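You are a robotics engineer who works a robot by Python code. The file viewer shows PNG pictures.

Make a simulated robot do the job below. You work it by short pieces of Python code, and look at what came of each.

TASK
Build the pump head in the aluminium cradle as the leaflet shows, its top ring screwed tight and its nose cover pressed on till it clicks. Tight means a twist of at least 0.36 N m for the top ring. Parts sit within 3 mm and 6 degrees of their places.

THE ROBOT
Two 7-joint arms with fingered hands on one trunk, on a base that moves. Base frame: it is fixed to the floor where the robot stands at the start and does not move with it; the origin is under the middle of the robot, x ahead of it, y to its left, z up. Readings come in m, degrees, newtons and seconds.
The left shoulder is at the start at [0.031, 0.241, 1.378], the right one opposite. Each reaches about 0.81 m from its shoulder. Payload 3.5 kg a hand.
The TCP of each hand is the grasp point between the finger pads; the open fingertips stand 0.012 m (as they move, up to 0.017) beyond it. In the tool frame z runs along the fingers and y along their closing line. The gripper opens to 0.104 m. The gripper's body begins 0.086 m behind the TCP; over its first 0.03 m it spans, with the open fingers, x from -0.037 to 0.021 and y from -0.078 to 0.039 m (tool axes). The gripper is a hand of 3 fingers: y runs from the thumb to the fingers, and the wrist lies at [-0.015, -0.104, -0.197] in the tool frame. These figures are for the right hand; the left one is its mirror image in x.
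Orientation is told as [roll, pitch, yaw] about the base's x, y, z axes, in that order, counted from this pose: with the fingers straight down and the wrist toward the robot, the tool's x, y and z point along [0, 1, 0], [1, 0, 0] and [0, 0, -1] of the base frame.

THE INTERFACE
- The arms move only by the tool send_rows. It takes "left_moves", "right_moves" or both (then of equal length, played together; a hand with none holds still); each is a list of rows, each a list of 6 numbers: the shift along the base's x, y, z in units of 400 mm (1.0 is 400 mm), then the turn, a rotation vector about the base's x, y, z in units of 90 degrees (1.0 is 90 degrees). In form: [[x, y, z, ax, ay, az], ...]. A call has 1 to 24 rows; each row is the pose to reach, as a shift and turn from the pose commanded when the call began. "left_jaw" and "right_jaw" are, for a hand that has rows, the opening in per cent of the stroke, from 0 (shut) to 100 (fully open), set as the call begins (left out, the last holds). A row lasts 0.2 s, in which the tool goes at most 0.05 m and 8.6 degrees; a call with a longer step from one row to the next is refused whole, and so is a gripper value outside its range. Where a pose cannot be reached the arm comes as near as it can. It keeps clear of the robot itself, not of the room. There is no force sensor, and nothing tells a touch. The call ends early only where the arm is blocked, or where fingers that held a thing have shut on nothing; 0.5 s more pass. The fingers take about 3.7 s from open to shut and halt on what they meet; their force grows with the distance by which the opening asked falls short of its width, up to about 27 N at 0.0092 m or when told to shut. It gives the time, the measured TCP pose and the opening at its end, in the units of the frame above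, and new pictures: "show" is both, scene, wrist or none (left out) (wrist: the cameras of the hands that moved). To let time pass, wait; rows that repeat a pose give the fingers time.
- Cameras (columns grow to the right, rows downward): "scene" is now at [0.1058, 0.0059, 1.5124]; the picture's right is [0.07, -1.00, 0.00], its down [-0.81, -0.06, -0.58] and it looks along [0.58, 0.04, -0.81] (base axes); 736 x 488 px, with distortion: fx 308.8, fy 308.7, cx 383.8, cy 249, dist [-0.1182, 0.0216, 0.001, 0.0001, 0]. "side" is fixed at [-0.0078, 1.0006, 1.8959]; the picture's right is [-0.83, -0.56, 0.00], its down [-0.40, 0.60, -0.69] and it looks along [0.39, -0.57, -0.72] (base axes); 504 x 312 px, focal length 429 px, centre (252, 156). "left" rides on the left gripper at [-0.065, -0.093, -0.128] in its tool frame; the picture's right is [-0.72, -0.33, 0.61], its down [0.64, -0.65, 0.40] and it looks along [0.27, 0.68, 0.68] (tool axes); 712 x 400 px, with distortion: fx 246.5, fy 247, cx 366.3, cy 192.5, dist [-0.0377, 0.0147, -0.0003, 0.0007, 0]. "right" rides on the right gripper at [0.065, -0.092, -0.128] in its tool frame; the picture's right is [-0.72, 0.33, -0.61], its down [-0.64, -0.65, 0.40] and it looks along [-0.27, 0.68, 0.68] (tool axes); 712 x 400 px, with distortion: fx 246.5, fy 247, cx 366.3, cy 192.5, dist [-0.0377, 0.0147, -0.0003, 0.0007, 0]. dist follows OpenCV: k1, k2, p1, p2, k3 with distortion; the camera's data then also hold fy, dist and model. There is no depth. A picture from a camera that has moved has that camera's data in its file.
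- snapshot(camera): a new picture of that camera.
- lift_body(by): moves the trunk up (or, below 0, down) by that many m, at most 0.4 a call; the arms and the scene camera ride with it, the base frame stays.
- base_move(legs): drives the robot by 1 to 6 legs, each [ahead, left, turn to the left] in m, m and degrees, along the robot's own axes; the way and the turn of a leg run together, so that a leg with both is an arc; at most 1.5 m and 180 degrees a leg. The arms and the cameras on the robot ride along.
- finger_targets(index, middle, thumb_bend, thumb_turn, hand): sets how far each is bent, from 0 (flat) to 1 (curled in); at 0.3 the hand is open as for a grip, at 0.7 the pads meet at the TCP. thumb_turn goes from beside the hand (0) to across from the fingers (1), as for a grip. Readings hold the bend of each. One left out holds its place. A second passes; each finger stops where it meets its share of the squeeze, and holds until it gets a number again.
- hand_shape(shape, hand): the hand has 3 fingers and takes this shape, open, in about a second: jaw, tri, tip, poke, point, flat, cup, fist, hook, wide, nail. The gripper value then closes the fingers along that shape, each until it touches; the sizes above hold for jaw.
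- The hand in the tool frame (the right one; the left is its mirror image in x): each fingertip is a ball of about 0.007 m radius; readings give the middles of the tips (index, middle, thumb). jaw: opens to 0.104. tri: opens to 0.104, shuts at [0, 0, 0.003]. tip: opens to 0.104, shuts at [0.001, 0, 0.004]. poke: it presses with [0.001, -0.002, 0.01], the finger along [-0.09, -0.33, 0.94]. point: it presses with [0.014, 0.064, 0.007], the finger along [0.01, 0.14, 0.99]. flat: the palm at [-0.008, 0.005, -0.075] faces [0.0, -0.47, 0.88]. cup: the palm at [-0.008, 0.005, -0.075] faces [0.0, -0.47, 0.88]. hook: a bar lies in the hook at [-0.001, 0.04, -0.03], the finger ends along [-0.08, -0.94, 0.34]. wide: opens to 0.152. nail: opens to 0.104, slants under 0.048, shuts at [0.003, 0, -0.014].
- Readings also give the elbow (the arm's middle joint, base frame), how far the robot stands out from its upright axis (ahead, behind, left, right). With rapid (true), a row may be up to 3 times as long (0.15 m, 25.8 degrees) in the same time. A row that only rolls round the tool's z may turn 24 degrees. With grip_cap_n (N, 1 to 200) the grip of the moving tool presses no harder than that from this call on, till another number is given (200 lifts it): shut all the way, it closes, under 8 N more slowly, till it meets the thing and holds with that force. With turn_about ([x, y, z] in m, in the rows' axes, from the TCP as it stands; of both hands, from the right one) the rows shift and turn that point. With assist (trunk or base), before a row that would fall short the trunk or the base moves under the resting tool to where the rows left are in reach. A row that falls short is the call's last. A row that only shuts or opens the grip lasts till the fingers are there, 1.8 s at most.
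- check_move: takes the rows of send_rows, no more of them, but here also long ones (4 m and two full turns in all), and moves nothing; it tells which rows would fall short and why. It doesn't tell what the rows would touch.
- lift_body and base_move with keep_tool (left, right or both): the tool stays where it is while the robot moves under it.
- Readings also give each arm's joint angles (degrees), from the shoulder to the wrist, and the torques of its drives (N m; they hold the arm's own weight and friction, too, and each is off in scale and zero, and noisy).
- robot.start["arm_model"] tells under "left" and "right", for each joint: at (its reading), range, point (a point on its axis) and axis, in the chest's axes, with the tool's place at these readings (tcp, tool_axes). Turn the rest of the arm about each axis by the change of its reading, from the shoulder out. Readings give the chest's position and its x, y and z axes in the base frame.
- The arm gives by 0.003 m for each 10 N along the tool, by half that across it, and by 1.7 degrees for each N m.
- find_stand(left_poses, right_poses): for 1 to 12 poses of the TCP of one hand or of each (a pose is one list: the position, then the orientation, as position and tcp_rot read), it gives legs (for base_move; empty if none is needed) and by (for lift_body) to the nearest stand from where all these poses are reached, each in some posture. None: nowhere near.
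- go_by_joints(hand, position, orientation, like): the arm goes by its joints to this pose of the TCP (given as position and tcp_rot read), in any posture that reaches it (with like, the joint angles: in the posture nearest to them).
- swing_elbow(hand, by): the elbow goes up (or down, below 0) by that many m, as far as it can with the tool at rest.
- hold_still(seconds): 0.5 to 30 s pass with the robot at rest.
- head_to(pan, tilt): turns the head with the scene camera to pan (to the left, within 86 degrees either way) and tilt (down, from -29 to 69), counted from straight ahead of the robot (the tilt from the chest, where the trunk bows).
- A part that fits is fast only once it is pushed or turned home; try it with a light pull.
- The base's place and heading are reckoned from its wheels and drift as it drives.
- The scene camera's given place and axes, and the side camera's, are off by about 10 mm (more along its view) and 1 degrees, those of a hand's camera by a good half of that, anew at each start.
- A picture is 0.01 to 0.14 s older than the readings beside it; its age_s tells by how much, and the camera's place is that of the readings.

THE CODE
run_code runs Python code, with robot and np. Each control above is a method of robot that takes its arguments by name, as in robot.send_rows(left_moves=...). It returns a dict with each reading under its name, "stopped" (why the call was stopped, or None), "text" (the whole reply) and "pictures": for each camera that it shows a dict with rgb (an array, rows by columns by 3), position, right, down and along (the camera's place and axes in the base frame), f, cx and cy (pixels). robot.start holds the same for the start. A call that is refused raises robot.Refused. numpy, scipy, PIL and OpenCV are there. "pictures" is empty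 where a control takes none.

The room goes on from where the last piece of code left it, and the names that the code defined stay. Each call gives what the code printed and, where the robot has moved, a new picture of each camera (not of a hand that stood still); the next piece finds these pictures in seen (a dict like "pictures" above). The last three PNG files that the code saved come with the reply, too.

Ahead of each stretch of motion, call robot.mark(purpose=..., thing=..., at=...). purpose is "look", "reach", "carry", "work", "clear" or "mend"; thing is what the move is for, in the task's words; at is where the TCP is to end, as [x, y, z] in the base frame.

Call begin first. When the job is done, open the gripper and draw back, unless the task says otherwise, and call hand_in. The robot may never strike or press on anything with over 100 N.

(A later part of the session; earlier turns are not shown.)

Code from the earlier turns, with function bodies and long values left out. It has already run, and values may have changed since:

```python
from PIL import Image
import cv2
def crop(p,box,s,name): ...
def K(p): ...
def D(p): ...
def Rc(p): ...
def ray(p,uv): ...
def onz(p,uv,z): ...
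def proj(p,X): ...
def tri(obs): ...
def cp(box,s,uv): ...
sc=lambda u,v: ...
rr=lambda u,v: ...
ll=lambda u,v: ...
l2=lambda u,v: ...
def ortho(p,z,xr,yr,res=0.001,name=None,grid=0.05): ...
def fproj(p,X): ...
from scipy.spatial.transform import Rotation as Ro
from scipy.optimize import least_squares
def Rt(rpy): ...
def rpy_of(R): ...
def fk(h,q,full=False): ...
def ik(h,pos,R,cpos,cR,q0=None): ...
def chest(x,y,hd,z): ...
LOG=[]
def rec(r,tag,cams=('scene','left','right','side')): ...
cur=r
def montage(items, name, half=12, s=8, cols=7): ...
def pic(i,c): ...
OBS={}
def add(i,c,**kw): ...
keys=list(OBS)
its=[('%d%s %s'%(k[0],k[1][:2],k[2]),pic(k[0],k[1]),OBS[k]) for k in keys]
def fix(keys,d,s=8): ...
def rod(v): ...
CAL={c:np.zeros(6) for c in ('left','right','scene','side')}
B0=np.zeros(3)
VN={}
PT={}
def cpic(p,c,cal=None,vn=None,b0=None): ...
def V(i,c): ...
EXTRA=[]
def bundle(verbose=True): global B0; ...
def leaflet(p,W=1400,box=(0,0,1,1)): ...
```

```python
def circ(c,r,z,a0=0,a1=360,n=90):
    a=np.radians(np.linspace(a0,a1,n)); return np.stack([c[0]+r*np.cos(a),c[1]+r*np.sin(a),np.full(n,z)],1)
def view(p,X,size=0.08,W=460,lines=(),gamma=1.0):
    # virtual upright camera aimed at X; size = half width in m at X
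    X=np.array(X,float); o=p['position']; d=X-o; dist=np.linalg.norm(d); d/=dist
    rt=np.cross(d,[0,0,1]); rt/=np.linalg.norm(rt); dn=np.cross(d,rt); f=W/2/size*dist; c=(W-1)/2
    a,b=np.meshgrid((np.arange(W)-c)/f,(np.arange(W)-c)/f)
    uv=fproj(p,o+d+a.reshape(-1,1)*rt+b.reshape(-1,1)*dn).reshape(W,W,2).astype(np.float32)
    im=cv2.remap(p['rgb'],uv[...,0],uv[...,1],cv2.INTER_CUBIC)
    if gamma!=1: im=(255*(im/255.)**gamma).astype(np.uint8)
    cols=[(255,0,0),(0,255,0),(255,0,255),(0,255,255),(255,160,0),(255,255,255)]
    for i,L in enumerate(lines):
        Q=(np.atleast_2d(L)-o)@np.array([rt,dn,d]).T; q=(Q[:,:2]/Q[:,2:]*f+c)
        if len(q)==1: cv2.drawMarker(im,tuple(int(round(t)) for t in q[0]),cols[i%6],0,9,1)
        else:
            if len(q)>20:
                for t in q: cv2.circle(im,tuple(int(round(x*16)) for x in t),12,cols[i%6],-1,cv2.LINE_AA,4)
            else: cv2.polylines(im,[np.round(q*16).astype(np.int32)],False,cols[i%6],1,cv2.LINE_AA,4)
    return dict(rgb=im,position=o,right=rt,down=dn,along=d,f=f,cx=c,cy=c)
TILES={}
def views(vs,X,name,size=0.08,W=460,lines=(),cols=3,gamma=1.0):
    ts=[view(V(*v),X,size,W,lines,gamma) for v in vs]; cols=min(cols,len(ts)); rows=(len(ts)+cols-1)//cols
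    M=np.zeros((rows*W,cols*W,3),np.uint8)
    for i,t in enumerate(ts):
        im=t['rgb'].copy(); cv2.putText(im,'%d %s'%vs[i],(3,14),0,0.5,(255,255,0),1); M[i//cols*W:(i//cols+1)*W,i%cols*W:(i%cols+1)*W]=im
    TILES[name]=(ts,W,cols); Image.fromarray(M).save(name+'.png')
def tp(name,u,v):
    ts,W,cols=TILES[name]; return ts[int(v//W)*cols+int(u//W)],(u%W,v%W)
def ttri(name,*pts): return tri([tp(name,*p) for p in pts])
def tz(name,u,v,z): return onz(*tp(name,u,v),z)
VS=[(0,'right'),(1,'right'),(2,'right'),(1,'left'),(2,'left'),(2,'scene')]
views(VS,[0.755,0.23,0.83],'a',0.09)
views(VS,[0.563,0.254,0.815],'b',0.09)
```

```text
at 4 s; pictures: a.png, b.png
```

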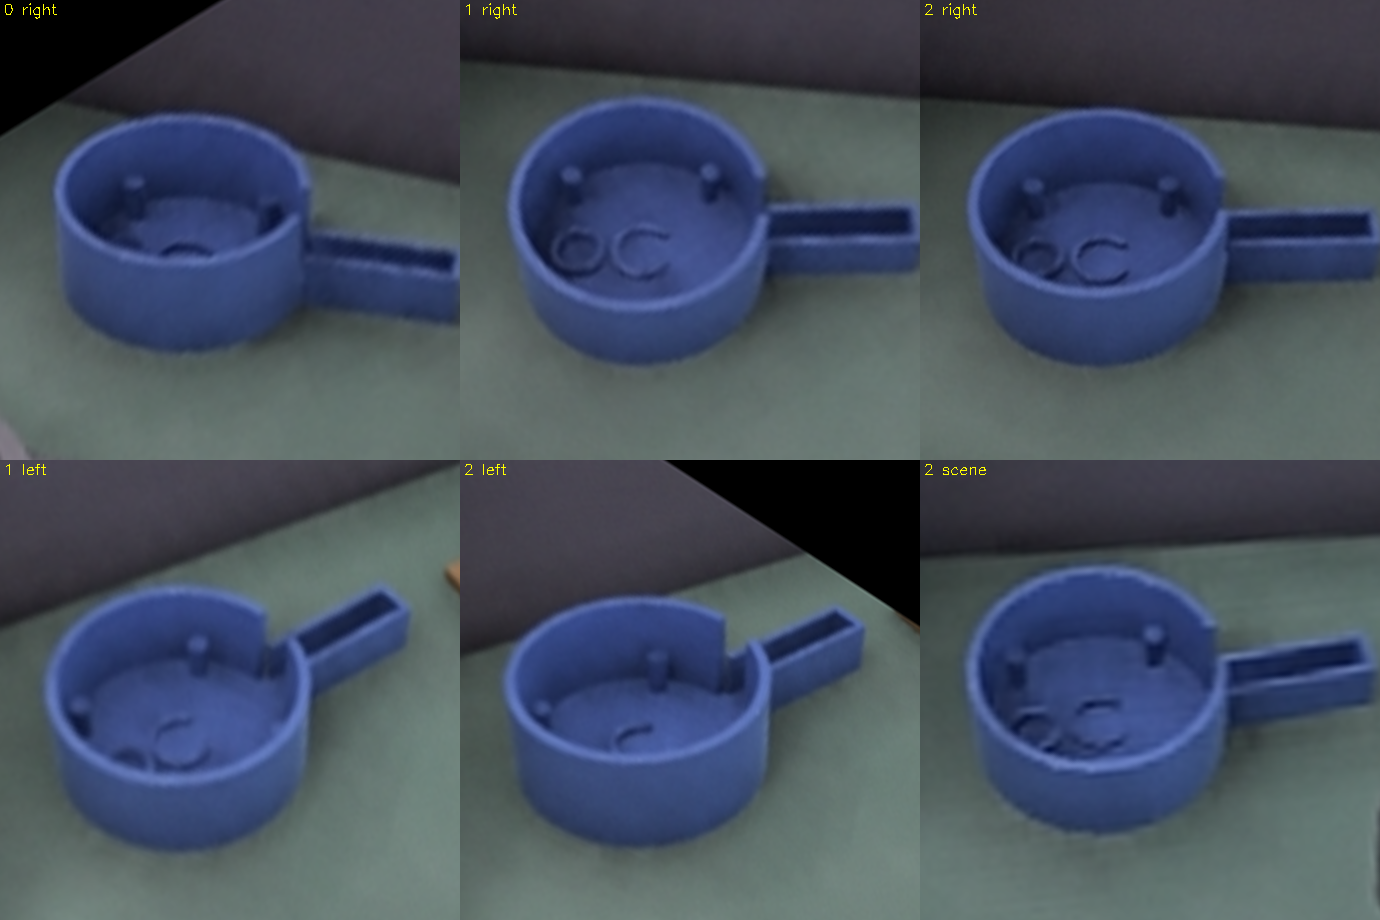

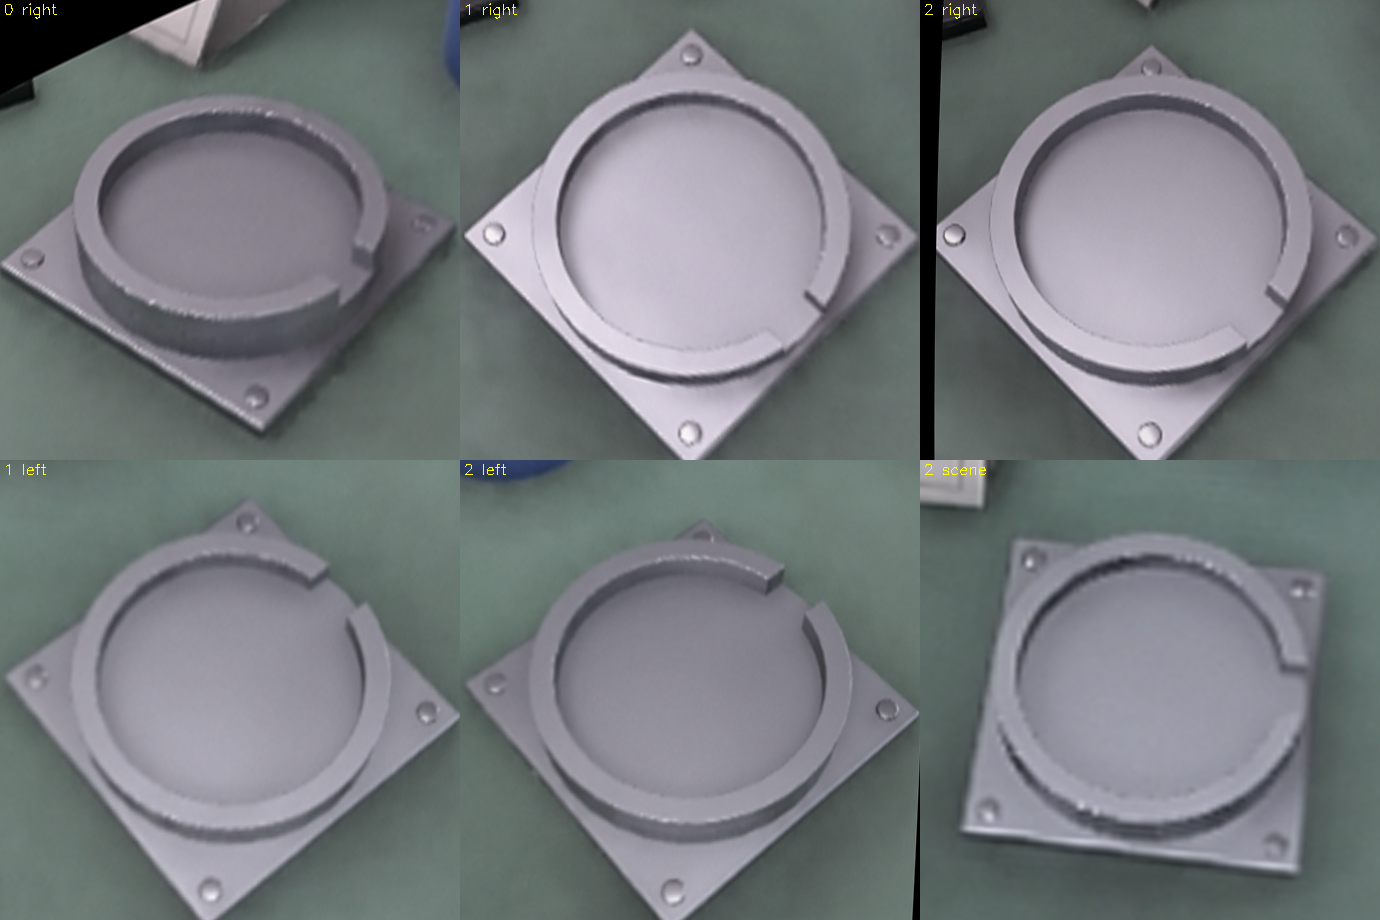

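```python
def fitcirc(name,pts,x0,fixz=None,fixr=None,fixc=None):
    rs=[ray(*tp(name,*p)) for p in pts]
    def f(x):
        out=[]
        for o,d in rs:
            P_=o+d*(x[2]-o[2])/d[2]; out.append(np.hypot(P_[0]-x[0],P_[1]-x[1])-x[3])
        if fixz is not None: out.append((x[2]-fixz)*100)
        if fixr is not None: out.append((x[3]-fixr)*100)
        if fixc is not None: out+=[(x[0]-fixc[0])*100,(x[1]-fixc[1])*100]
        return np.array(out)*1000
    s=least_squares(f,x0,x_scale=0.001); return s.x,s.fun.round(1)
print('rim outer',*fitcirc('a',[(55,190),(183,114),(311,190),(508,200),(638,96),(638,310),(968,200),(1097,108),(1097,298),(47,685),(178,585),(178,786),(310,685),(505,678),(637,596),(637,765),(770,678),(966,668),(1097,565),(1097,773)],[0.755,0.25,0.85,0.05]))
print('bottom',*fitcirc('a',[(183,351),(638,365),(1097,365),(178,850),(637,846),(1097,831),(90,320),(550,330),(730,330),(1010,335),(1185,335),(90,815),(270,815)],[0.755,0.25,0.80,0.05]))
print('nose near top',*ttri('a',(410,609),(864,624),(1373,667),(918,236)))
print('nose far top',*ttri('a',(386,586),(838,607),(1363,635),(913,203),(1374,208)))
print('nose near bot',*ttri('a',(407,644),(860,666),(1368,701)))
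print('slot far top',*ttri('a',(265,610),(725,617),(1216,625),(766,175),(1225,176)))
print('post FR',*ttri('a',(269,205),(710,171),(1169,184),(198,641),(658,657),(1154,632)))
print('post FL',*ttri('a',(134,183),(571,174),(1033,186),(79,706),(542,709),(1016,654)))
print('seat',*ttri('a',(578,249),(1039,256),(1036,727)))
print('socket',*ttri('a',(641,251),(1102,259),(182,741),(1098,724)))
print('crad inner top',*fitcirc('b',[(98,205),(231,110),(231,299),(557,225),(691,91),(826,225),(691,350),(1014,220),(1151,92),(1288,220),(1151,346),(96,680),(231,554),(367,680),(231,805),(554,680),(691,558),(828,680),(691,798)],[0.563,0.254,0.825,0.052]))
print('crad floor',*fitcirc('b',[(231,131),(691,103),(1151,110),(231,566),(691,574)],[0.563,0.254,0.82,0.052],fixr=0.052,fixc=(0.5631,0.2538)))
print('notch far in',*ttri('b',(353,245),(807,289),(1268,285),(309,577),(767,579)))
print('notch far out',*ttri('b',(373,252),(826,304),(1288,301),(327,564),(784,565)))
print('notch near in',*ttri('b',(323,276),(768,329),(1230,326),(348,617),(805,615)))
print('notch near out',*ttri('b',(340,286),(785,346),(1248,343),(365,601),(823,601)))
```

```text
rim outer [0.7542 0.2505 0.8438 0.0505] [-0.1  0.1 -0.9 -0.5  0.2 -0.5 -0.6  0.1  0.2 -0.7  0.4  0.7 -0.5 -0.3  0.9  1.  -0.7 -0.2  0.4  0.9]
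bottom [0.7528 0.2501 0.8016 0.0482] [ 0.2  0.5  0.2  0.2  0.4 -0.4 -1.   0.4  0.6  0.6 -0.2 -0.4 -1.2]
nose near top [0.7815 0.1438 0.8254] [0.0007, 0.0001, 0.0002, 0.001]
nose far top [0.7975 0.1487 0.8251] [0.0009, 0.0005, 0.0002, 0.0009, 0.0007]
nose near bot [0.7808 0.1433 0.8034] [0.0006, 0.0004, 0.0003]
slot far top [0.7812 0.2071 0.842 ] [0.0004, 0.0003, 0.0001, 0.0002, 0.0002]
post FR [0.7917 0.2329 0.8196] [0.0018, 0.0002, 0.0004, 0.0011, 0.0003, 0.0007]
post FL [0.7719 0.2868 0.8205] [0.0006, 0.0003, 0.0002, 0.0006, 0.0008, 0.001]
seat [0.7454 0.2744 0.8095] [0.0003, 0.0003, 0.0006]
socket [0.7536 0.2504 0.8065] [0.0002, 0.0003, 0.0002, 0.0006]
crad inner top [0.5631 0.2537 0.832  0.051 ] [-0.4  0.1 -0.2 -0.8  0.5  0.2 -0.1 -0.2  1.   0.3 -0.  -0.5 -0.7  0.6  0.3 -0.3 -0.6  0.4  0.5]
crad floor [0.5631 0.2538 0.8191 0.052 ] [ 0.6 -0.1 -0.8 -0.2 -0.  -0.  -0.  -0. ]
notch far in [0.584  0.2069 0.8302] [0.0005, 0.0002, 0.0005, 0.0008, 0.0003]
notch far out [0.5858 0.1981 0.8317] [0.0004, 0.0005, 0.0005, 0.0004, 0.0003]
notch near in [0.5632 0.2023 0.8303] [0.0009, 0.0002, 0.0003, 0.0004, 0.0006]
notch near out [0.5645 0.1936 0.8318] [0.0005, 0.0002, 0.0004, 0.0005, 0.0006]
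at 4 s; pictures: none, as the robot has not moved
```

```python
def tool(i,h):
    e=LOG[i] if isinstance(i,int) else i
    return np.array(e[h+'_position']),Rt(e[h+'_tcp_rot'])
def tips(i,h):
    e=LOG[i] if isinstance(i,int) else i
    p,R=tool(e,h); return p+np.array(e[h+'_fingertips'])@R.T
def sph(p,X,r,n=40):
    d=X-p['position']; d=d/np.linalg.norm(d); a=np.cross(d,[0,0,1]);a/=np.linalg.norm(a);b=np.cross(d,a);t=np.linspace(0,2*np.pi,n)
    return X+r*(np.outer(np.cos(t),a)+np.outer(np.sin(t),b))
def sheet(ts,name,cols=4,labels=None):
    W=ts[0]['rgb'].shape[0]; cols=min(cols,len(ts)); rows=(len(ts)+cols-1)//cols
    M=np.zeros((rows*W,cols*W,3),np.uint8)
    for i,t in enumerate(ts):
        im=t['rgb'].copy()
        if labels: cv2.putText(im,str(labels[i]),(3,14),0,0.5,(255,255,0),1)
        M[i//cols*W:(i//cols+1)*W,i%cols*W:(i%cols+1)*W]=im
    TILES[name]=(ts,W,cols); Image.fromarray(M).save(name+'.png')
ts=[];lb=[]
for i,c,h in [(2,'left','left'),(2,'right','right'),(2,'scene','left'),(2,'scene','right'),(0,'side','left'),(0,'side','right')]:
    T_=tips(i,h);p=V(i,c)
    if c=='side': T_=T_@rod([0,0,B0[2]]).T+[B0[0],B0[1],0]
    for X in (T_[:2].mean(0),T_[2]):
        ts.append(view(p,X,0.03,350,[sph(p,t,0.007) for t in T_]));lb.append((i,c,h))
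sheet(ts,'a',4,lb)
for i in range(3):
  for h in('left','right'):
    p,R=tool(i,h); print(h,(pic(i,h)['position']-p)@R,pic(i,h)['along']@R,pic(i,h)['right']@R)
```

```text
left [-0.0658 -0.0922 -0.1288] [0.2681 0.6831 0.6794] [-0.7204 -0.326   0.6122]
right [ 0.0665 -0.0916 -0.1291] [-0.2672  0.6844  0.6784] [-0.7175  0.3287 -0.6142]
left [-0.0659 -0.0924 -0.1281] [0.2712 0.6856 0.6756] [-0.7181 -0.3231  0.6162]
right [ 0.0653 -0.0916 -0.129 ] [-0.27    0.683   0.6787] [-0.7195  0.3252 -0.6136]
left [-0.064  -0.0927 -0.1278] [0.2698 0.6826 0.6791] [-0.718  -0.3274  0.6143]
right [ 0.064  -0.0909 -0.1284] [-0.2697  0.6824  0.6793] [-0.719   0.3264 -0.6135]
at 4 s; pictures: a.png
```

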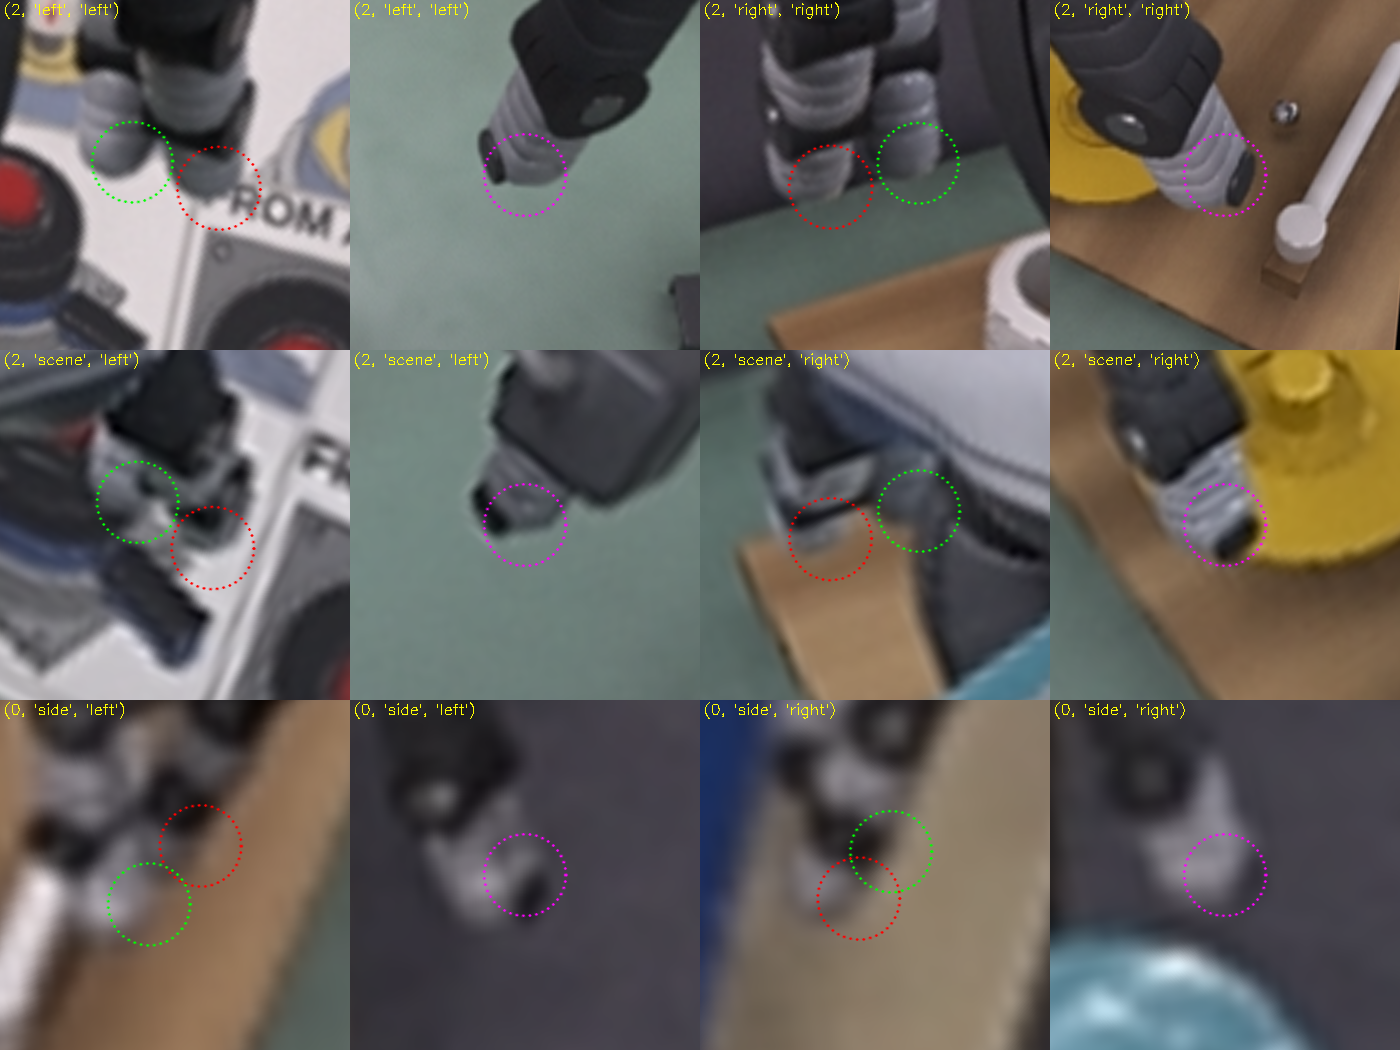

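```python
for i in range(3): print([ (pic(i,h)['position'],LOG[i][h+'_position']) for h in('left','right')])
print({k:(v[:3]*1000).round(2) for k,v in VN.items()})
def topix(name,u,v,p):
    o,d=ray(*tp(name,u,v)); return fproj(p,o+d*0.3)[0]
TIPOBS=[]
for (i,c,h,f,u,v,sg) in [(2,'left','left',1,113,141,.5),(2,'left','left',0,213,162,.5),(2,'left','left',2,526,148,.7),(2,'right','right',0,808,166,.5),(2,'right','right',1,908,144,.5),(2,'right','right',2,1208,170,.7),
   (2,'scene','left',0,205,515,1),(2,'scene','left',2,520,495,1),(2,'scene','right',0,812,515,1),(2,'scene','right',2,1213,520,1)]:
    TIPOBS.append((i,c,h,f,topix('a',u,v,V(i,c)),sg))
MOUNT={}
for h in('left','right'):
    ps=[];Rs=[]
    for i in range(3):
        p,R=tool(i,h); ps.append((pic(i,h)['position']-p)@R); Rs.append(R.T@Rc(pic(i,h)))
    MOUNT[h]=(np.mean(ps,0),Ro.from_matrix(Rs).mean().as_matrix())
print(MOUNT)
def toolc(i,h):
    e=LOG[i] if isinstance(i,int) else i
    p=e['pictures'][h]; R=Ro.from_matrix(Rc(p)@MOUNT[h][1].T).as_matrix(); return p['position']-R@MOUNT[h][0],R
def tipsc(i,h):
    e=LOG[i] if isinstance(i,int) else i
    p,R=toolc(e,h); return p+np.array(e[h+'_fingertips'])@R.T
_tc={}
def tipres(cal,pt):
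    out=[]
    for (i,c,h,f,uv,sg) in TIPOBS:
        if (i,h) not in _tc: _tc[(i,h)]=tipsc(i,h)
        q=cpic(pic(i,c),c,cal[c]); X=_tc[(i,h)][f]
        out.append((fproj(q,X)[0]-uv)*((X-q['position'])@q['along'])/q['f']*1000/(sg*1.5))
    return np.concatenate(out)
EXTRA[:]=[tipres]
bundle(); print(tipres(CAL,PT).round(1))
```

```text
[(array([0.2669, 0.1308, 1.2131]), [0.3591, 0.1966, 1.0843]), (array([ 0.2987, -0.0581,  1.2422]), [0.3903, -0.1246, 1.1131])]
[(array([0.4303, 0.3261, 1.2127]), [0.5092, 0.4072, 1.0843]), (array([0.4945, 0.145 , 1.2429]), [0.5964, 0.0973, 1.1139])]
[(array([0.4318, 0.3279, 1.0981]), [0.5097, 0.4068, 0.9688]), (array([0.4949, 0.1453, 1.1328]), [0.5959, 0.0988, 1.0044])]
{(0, 'left'): array([-0.17,  0.13, -0.12]), (0, 'right'): array([0.32, 0.04, 0.01]), (0, 'scene'): array([-0.06, -0.02,  0.04]), (1, 'left'): array([ 0.22,  0.56, -0.54]), (1, 'right'): array([-0.25,  0.08,  0.09]), (1, 'scene'): array([ 0.16, -0.04, -0.02]), (2, 'left'): array([-0.09, -0.87,  0.76]), (2, 'right'): array([-0.07, -0.1 , -0.12]), (2, 'scene'): array([-0.07,  0.06,  0.  ]), (2, 'side'): array([-0.01,  0.01,  0.01])}
{'left': (array([-0.0652, -0.0924, -0.1282]), array([[-0.7188,  0.6407,  0.2697],
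       [-0.3255, -0.653 ,  0.6838],
       [ 0.6142,  0.4037,  0.678 ]])), 'right': (array([ 0.0653, -0.0914, -0.1288]), array([[-0.7187, -0.6412, -0.269 ],
       [ 0.3268, -0.653 ,  0.6833],
       [-0.6138,  0.4032,  0.6788]]))}
  big (0, 'left', 'kFL') [-0.4658 -0.6154]
  big (0, 'scene', 'cNL') [-0.5097  0.6988]
  big (2, 'right', 'lBR') [-0.7924 -0.1669]
cost 74.8717309526452 149 B0 [ 0.0008 -0.0023  0.006 ]
left [-0.   0.2 -5.2] [-0.43  0.2  -0.27] +- [0.6 0.8 1.1] [0.15 0.12 0.11]
right [-0.9  6.  -1.8] [-0.01  0.04  0.21] +- [0.7 0.7 1.2] [0.14 0.14 0.11]
scene [ 9.9  3.8 18.5] [ 0.53 -0.24  0.33] +- [1.4 1.6 1.1] [0.16 0.13 0.13]
side [-3.1  3.1  9.7] [0.25 0.27 0.38] +- [4.7 3.7 4.4] [0.15 0.19 0.19]
bFR [ 0.8595 -0.1762  0.8073] [2.8 1.8 2. ]
bNL [0.5147 0.0348 0.8073] [1.1 0.8 2. ]
ball [ 0.6005 -0.0342  0.8162] [1.4 1.  2. ]
cFL [0.6051 0.316  0.8053] [1.2 0.7 1.9]
cFR [0.6267 0.2076 0.8053] [1.3 0.5 1.9]
cNL [0.4968 0.2942 0.8053] [1.  0.7 1.9]
cNR [0.5186 0.1859 0.8053] [1.  0.6 1.9]
kFL [0.8153 0.1065 0.8032] [2.  0.9 2. ]
lBL [0.5391 0.7607 0.8017] [1.7 2.3 1.9]
lBR [0.6227 0.3451 0.8013] [1.3 0.8 1.9]
lTL [0.6899 0.7914 1.0622] [2.  2.3 1.3]
lTR [0.7729 0.375  1.0621] [1.8 1.  1.3]
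[ 0.3 -1.8 -0.6  1.6 -0.1 -0.2  0.5  1.5 -0.7 -0.9  0.2 -0.  -0.3  1.1 -0.2  0.4  0.4  0.9  0.3 -1.1]
at 4 s; pictures: none, as the robot has not moved
```

```python
from scipy.spatial.transform import Slerp
CMD={h:list(tool(2,h)) for h in('left','right')}
def dense(h,wps,blend=0.03):
    P_=[CMD[h][0]]+[np.array(w[0],float) for w in wps]
    Rs=[CMD[h][1]]
    for w in wps: Rs.append(Rs[-1] if w[1] is None else (Rt([0,0,w[1]]) if np.isscalar(w[1]) else (Rt(w[1]) if np.ndim(w[1])==1 else w[1])))
    n=len(P_);t=np.linspace(0,n-1,200*(n-1)+1)
    pos=np.stack([np.interp(t,range(n),[p[k] for p in P_]) for k in range(3)],1)
    for j in range(1,n-1):
        la,lb=np.linalg.norm(P_[j]-P_[j-1]),np.linalg.norm(P_[j+1]-P_[j])
        if min(la,lb)<1e-4 or blend==0: continue
        a,b=min(0.5,blend/la),min(0.5,blend/lb); m=(t>=j-a)&(t<=j+b)
        A=P_[j]+(P_[j-1]-P_[j])*a;B=P_[j]+(P_[j+1]-P_[j])*b; s=np.interp(t[m],[j-a,j,j+b],[0,.5,1])[:,None]
        pos[m]=(1-s)**2*A+2*s*(1-s)*P_[j]+s*s*B
    return t,pos,Slerp(range(n),Ro.from_matrix(Rs))
def plan(h,wps,v=0.035,w=7.5,blend=0.03,n=None,ramp=1.5):
    t,pos,sl=dense(h,wps,blend); R=sl(t)
    ds=np.maximum(np.linalg.norm(np.diff(pos,axis=0),axis=1)/v,np.degrees((R[1:]*R[:-1].inv()).magnitude())/w)+1e-9
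    s=np.r_[0,np.cumsum(ds)]
    N=n or max(1,int(np.ceil(s[-1]+(ramp if s[-1]>1.5 else 0))))
    k=np.arange(N)+0.5; sp=np.minimum(1,np.minimum(k,N-k)/ramp) if ramp else np.ones(N); u=np.cumsum(sp)/sp.sum()*s[-1]
    tt=np.clip(np.interp(u,s,t),0,t[-1])
    return [(np.array([np.interp(x,t,pos[:,k]) for k in range(3)]),sl(x).as_matrix()) for x in tt]
def rows_of(h,poses):
    p0,R0_=CMD[h]
    return [[float(x) for x in np.r_[(p-p0)/0.4,np.degrees(Ro.from_matrix(R@R0_.T).as_rotvec())/90]] for p,R in poses]
ERR={'left':[],'right':[]}
def play(ps,jaw=None,quiet=False,**kw):
    global cur
    a={h+'_moves':rows_of(h,ps[h]) for h in ps}
    for h,j in (jaw or {}).items():
        if j is not None: a[h+'_jaw']=float(j)
    r=robot.send_rows(**a,**kw); cur=r
    for h in ps:
        if r['stopped']: CMD[h]=list(tool(r,h))
        else: CMD[h]=[ps[h][-1][0].copy(),ps[h][-1][1].copy()]
        p,R=tool(r,h); er=np.r_[(p-ps[h][-1][0])*1000,np.degrees(Ro.from_matrix(R@ps[h][-1][1].T).as_rotvec())]; ERR[h].append(er)
        if not quiet: print(h,'t',r['time_s'],'n',len(ps[h]),r[h+'_position'],r[h+'_tcp_rot'],'err',er.round(1),'w',r[h+'_grip_width'],'\n   tips',r[h+'_fingertips'],'\n   q',r[h+'_joint angles'],'tq',r[h+'_joint torques'])
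    ex=[l for l in r['text'].split('\n') if l.split(':')[0] not in robot.start]
    if r['stopped'] or ex: print('STOP',r['stopped'],ex)
    return r
def go(h,wps,jaw=None,v=0.035,w=7.5,blend=0.03,n=None,ramp=1.5,**kw): return play({h:plan(h,wps,v,w,blend,n,ramp)},{h:jaw},**kw)
def chk(h,wps,**kw):
    ps=plan(h,wps,**kw); r=robot.check_move(**{h+'_moves':rows_of(h,ps)}); print(len(ps),r['text']); return r
def grip(h,jaw,n=1,**kw): return play({h:[tuple(CMD[h])]*n},{h:jaw},**kw)
BODY=np.array([0.7525,0.2473])
wps=[([0.56,0.26,0.95],4),([BODY[0],BODY[1],0.885],0)]
chk('left',wps+[([BODY[0],BODY[1],0.83],0)],blend=0.07)
```

```text
13 every row is in reach
left fingertips at the last pose, as now bent (base frame): [[0.812, 0.242, 0.826], [0.813, 0.259, 0.825], [0.695, 0.248, 0.827]]
at 4 s; pictures: scene, side
```

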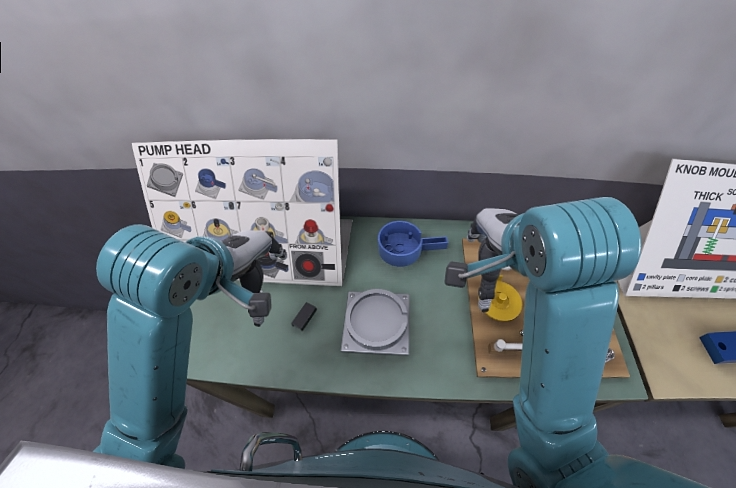

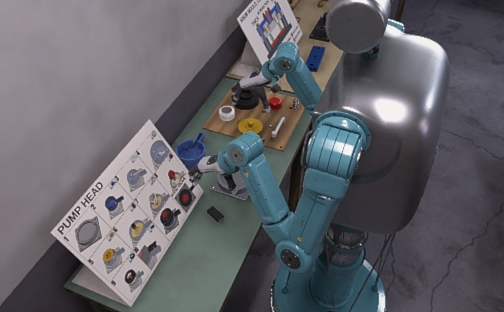

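```python
VS=[(0,'right'),(1,'right'),(2,'right'),(0,'left'),(1,'scene'),(2,'side')]
views(VS,[0.57,-0.035,0.825],'a',0.075)
views(VS,[0.66,0.015,0.82],'b',0.075)
```

```text
at 4 s; pictures: a.png, b.png
```

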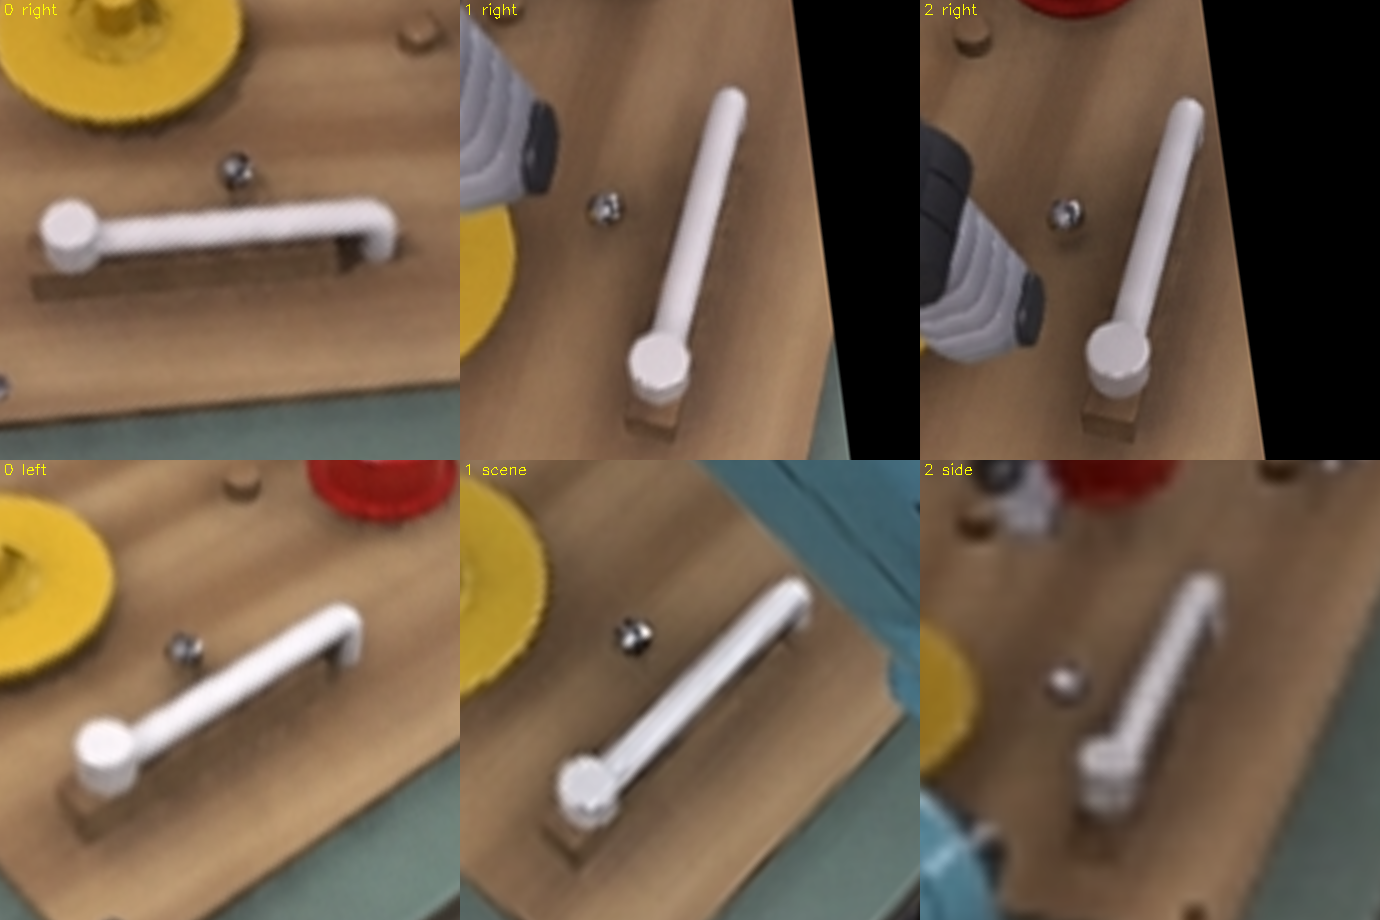

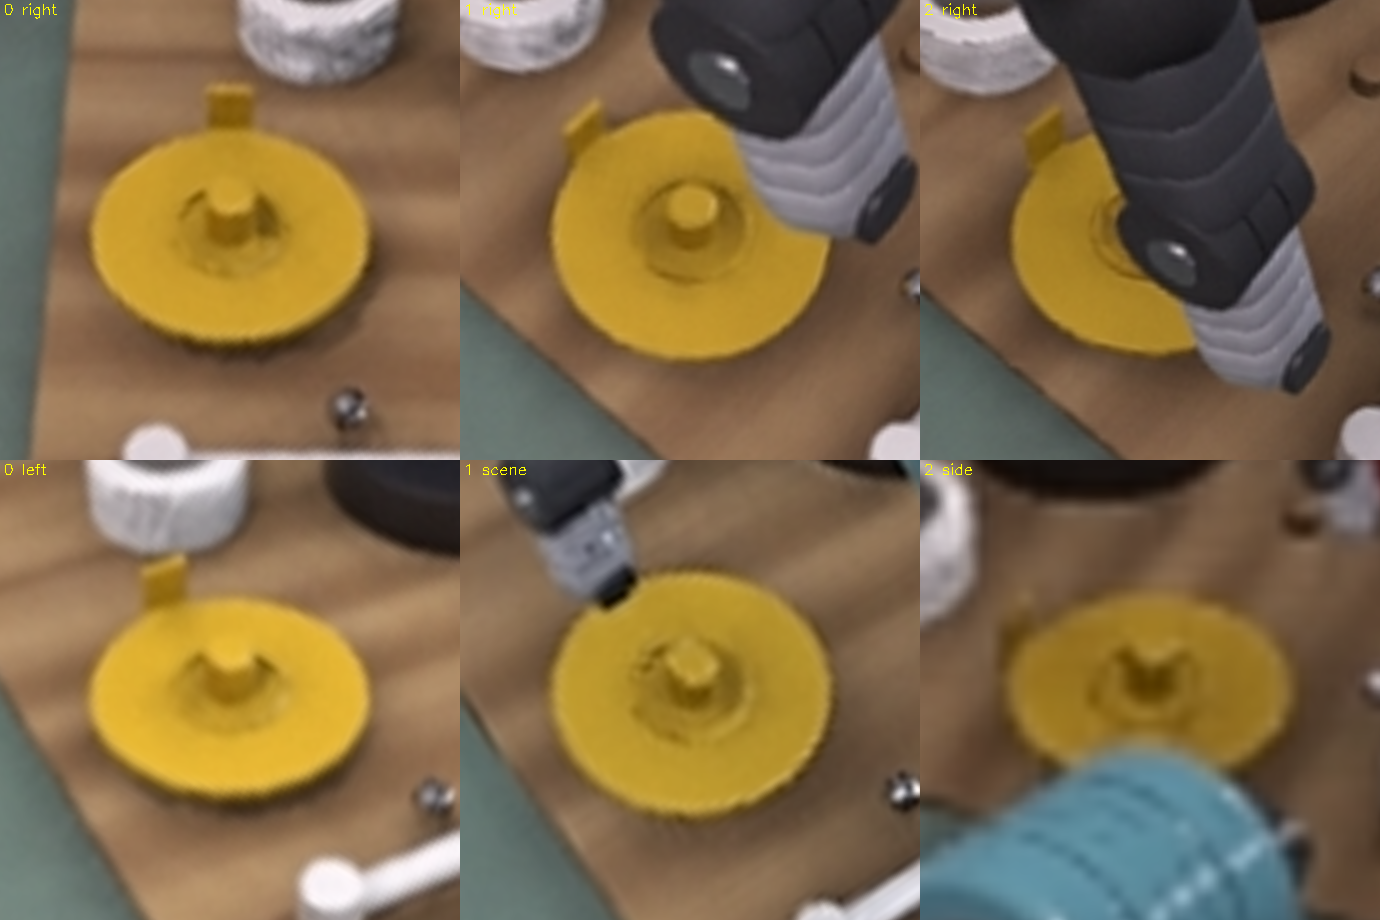

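```python
TH,e1=ttri('a',(70,224),(659,359),(1117,348),(104,741),(583,779)); TE,e2=ttri('a',(379,216),(730,104),(1187,114),(342,620),(792,594))
print(TH,e1,TE,e2,np.degrees(np.arctan2(*(TE-TH)[1::-1])),np.linalg.norm((TE-TH)[:2]))
robot.mark(purpose='reach',thing='blue pump body',at=[BODY[0],BODY[1],0.83])
r=robot.hand_shape(shape='wide',hand='left'); print(r['left_fingertips'],r['left_grip_width'],r['left_position'],r['right_position'])
pl=plan('left',[([0.56,0.26,0.95],4),([BODY[0],BODY[1],0.872],0)],blend=0.07)
pr=plan('right',[([0.563,-0.025,0.95],11)],n=len(pl))
r=play({'left':pl,'right':pr},{'left':82,'right':30})
e=rec(r,'overbody')
```

```text
[0.5581 0.0145 0.8395] [0.0005, 0.0006, 0.0002, 0.0002, 0.0011] [ 0.5771 -0.0824  0.8278] [0.0011, 0.0007, 0.0005, 0.0006, 0.0004] -78.93117215206509 0.09876491228412028
[[-0.0051, 0.0815, -0.0127], [0.011, 0.0797, -0.0117], [-0.0016, -0.083, -0.0145]] 0.1495 [0.5116, 0.4082, 0.9682] [0.5961, 0.0989, 1.004]
left t 6.9 n 12 [0.5931, 0.2631, 0.9363] [0.4, 0.4, 3.3] err [-159.4   15.8   64.3    0.4    0.4    3.3] w 0.1252 
   tips [[-0.006, 0.0685, -0.0043], [0.0115, 0.069, -0.0025], [0.0002, -0.0701, -0.0036]] 
   q [28.3, 10.3, -48.0, 118.7, -0.2, -99.5, 42.8] tq [8.6, -2.43, 3.16, 3.15, -0.32, 0.59, 0.03]
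right t 6.9 n 12 [0.5819, 0.0402, 0.9788] [0.0, 0.0, 10.4] err [18.9 65.2 28.8  0.   0.  -0.6] w 0.0305 
   tips [[0.0064, 0.0214, 0.0035], [-0.0104, 0.0219, 0.004], [-0.0002, -0.023, 0.0032]] 
   q [9.5, 14.1, -19.6, 143.9, 0.9, -109.0, 24.2] tq [4.02, 0.27, 0.66, 3.87, -0.4, 0.54, 0.07]
STOP None ['right hand out of reach, approached as far as the arm can: row 6 (row 6: joint 4 at its end (1 is at the shoulder); short by 0.006 m and 0.0 degrees)', "left joints allow a turn about the tool's z of: [230.0, -30.0]", "right joints allow a turn about the tool's z of: [30.0, -260.0]"]
at 7 s; pictures: scene, right, left, side
```

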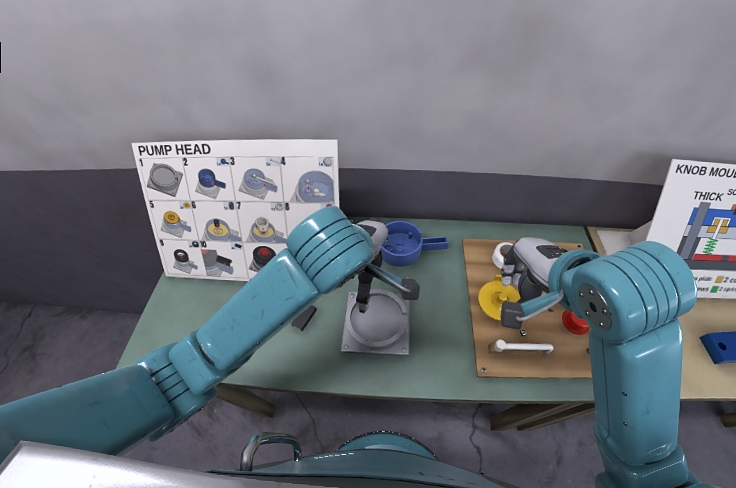

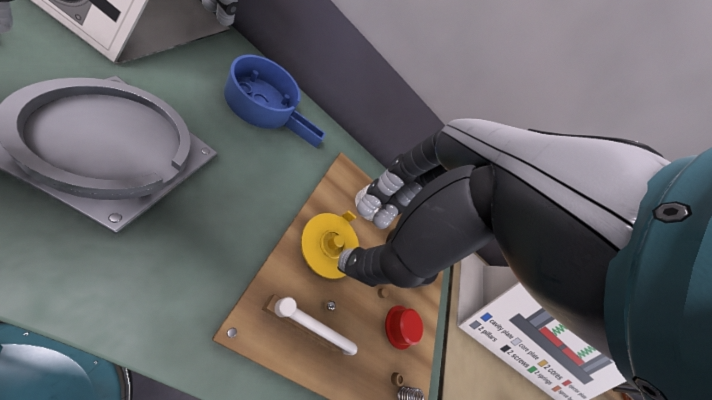

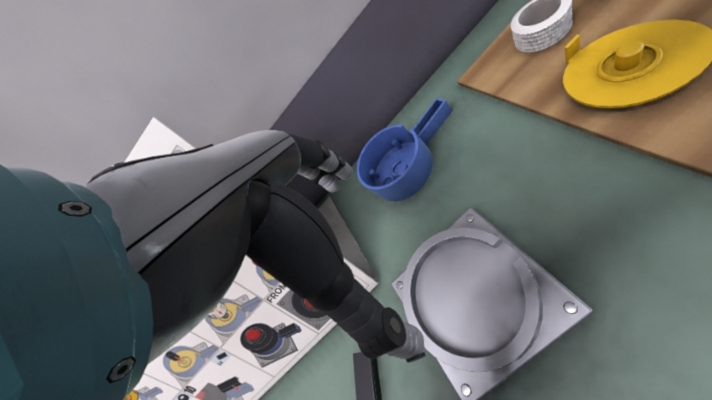

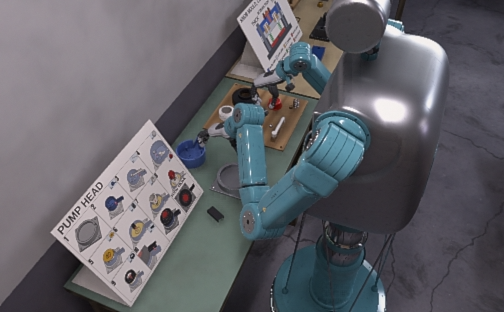

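```python
import re,json
def cmdtips(h,row):
    r=robot.check_move(**{h+'_moves':[row]}); m=re.search(r'fingertips at the last pose.*?: (\[\[.*\]\])',r['text']); 
    return np.array(json.loads(m.group(1))) if m else None
def sync(h,quiet=False):
    out=[]
    for k in range(4):
        d=(k-1.5)*0.00025; t=cmdtips(h,[d/0.4]*3+[0,0,0])
        if t is not None: out.append(t-d)
    if not out: print('no sync'); return
    p=(np.mean(out,0)-np.array(cur[h+'_fingertips'])@CMD[h][1].T).mean(0)
    if not quiet: print('sync',h,((p-CMD[h][0])*1000).round(1),p)
    CMD[h][0]=p
CMD['left']=[pl[5][0].copy(),pl[5][1].copy()]; CMD['right']=[pr[5][0].copy(),pr[5][1].copy()]
print(rpy_of(CMD['left'][1]),rpy_of(CMD['right'][1]))
sync('left');sync('right')
print(toolc(3,'left')[0],rpy_of(toolc(3,'left')[1]),toolc(3,'right')[0],rpy_of(toolc(3,'right')[1]))
_play=play
def play(ps,jaw=None,force=False,**kw):
    c=robot.check_move(**{h+'_moves':rows_of(h,ps[h]) for h in ps})
    if 'every row is in reach' not in c['text'] and not force: raise Exception(c['text'])
    return _play(ps,jaw,**kw)
def predict(i,cams,names=None,name='a'):
    global keys
    if i<0:i+=len(LOG)
    keys=[]
    for c in cams:
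        p=V(i,c);H,W=p['rgb'].shape[:2]
        for n in (names or PT):
            uv=fproj(p,PT[n])[0]
            if (PT[n]-p['position'])@p['along']>0.03 and 4<uv[0]<W-4 and 4<uv[1]<H-4:
                if c in('left','right') and ((uv[0]<240 and c=='left' and 150<uv[1]<300) or (uv[0]>480 and c=='right' and 150<uv[1]<300)): continue
                OBS[(i,c,n)]=uv; keys.append((i,c,n))
    montage([('%d%s %s'%(k[0],k[1][:2],k[2]),pic(k[0],k[1]),OBS[k]) for k in keys],name+'.png')
predict(3,['left','right','scene'])
Image.fromarray(leaflet(V(3,'left'),1400,(0,0.35,1,1))).save('b.png')
```

```text
[0.     0.     3.4131] [ 0.   0.  10.7]
sync left [ 1.9  0.2 -1.3] [0.5935 0.2632 0.9359]
sync right [2.4 4.1 0.8] [0.5818 0.041  0.978 ]
[0.594  0.2634 0.9366] [0.2565 0.3493 3.3116] [0.5832 0.0397 0.9777] [ 0.1215 -0.0716 10.265 ]
at 7 s; pictures: scene, side, a.png, b.png
```

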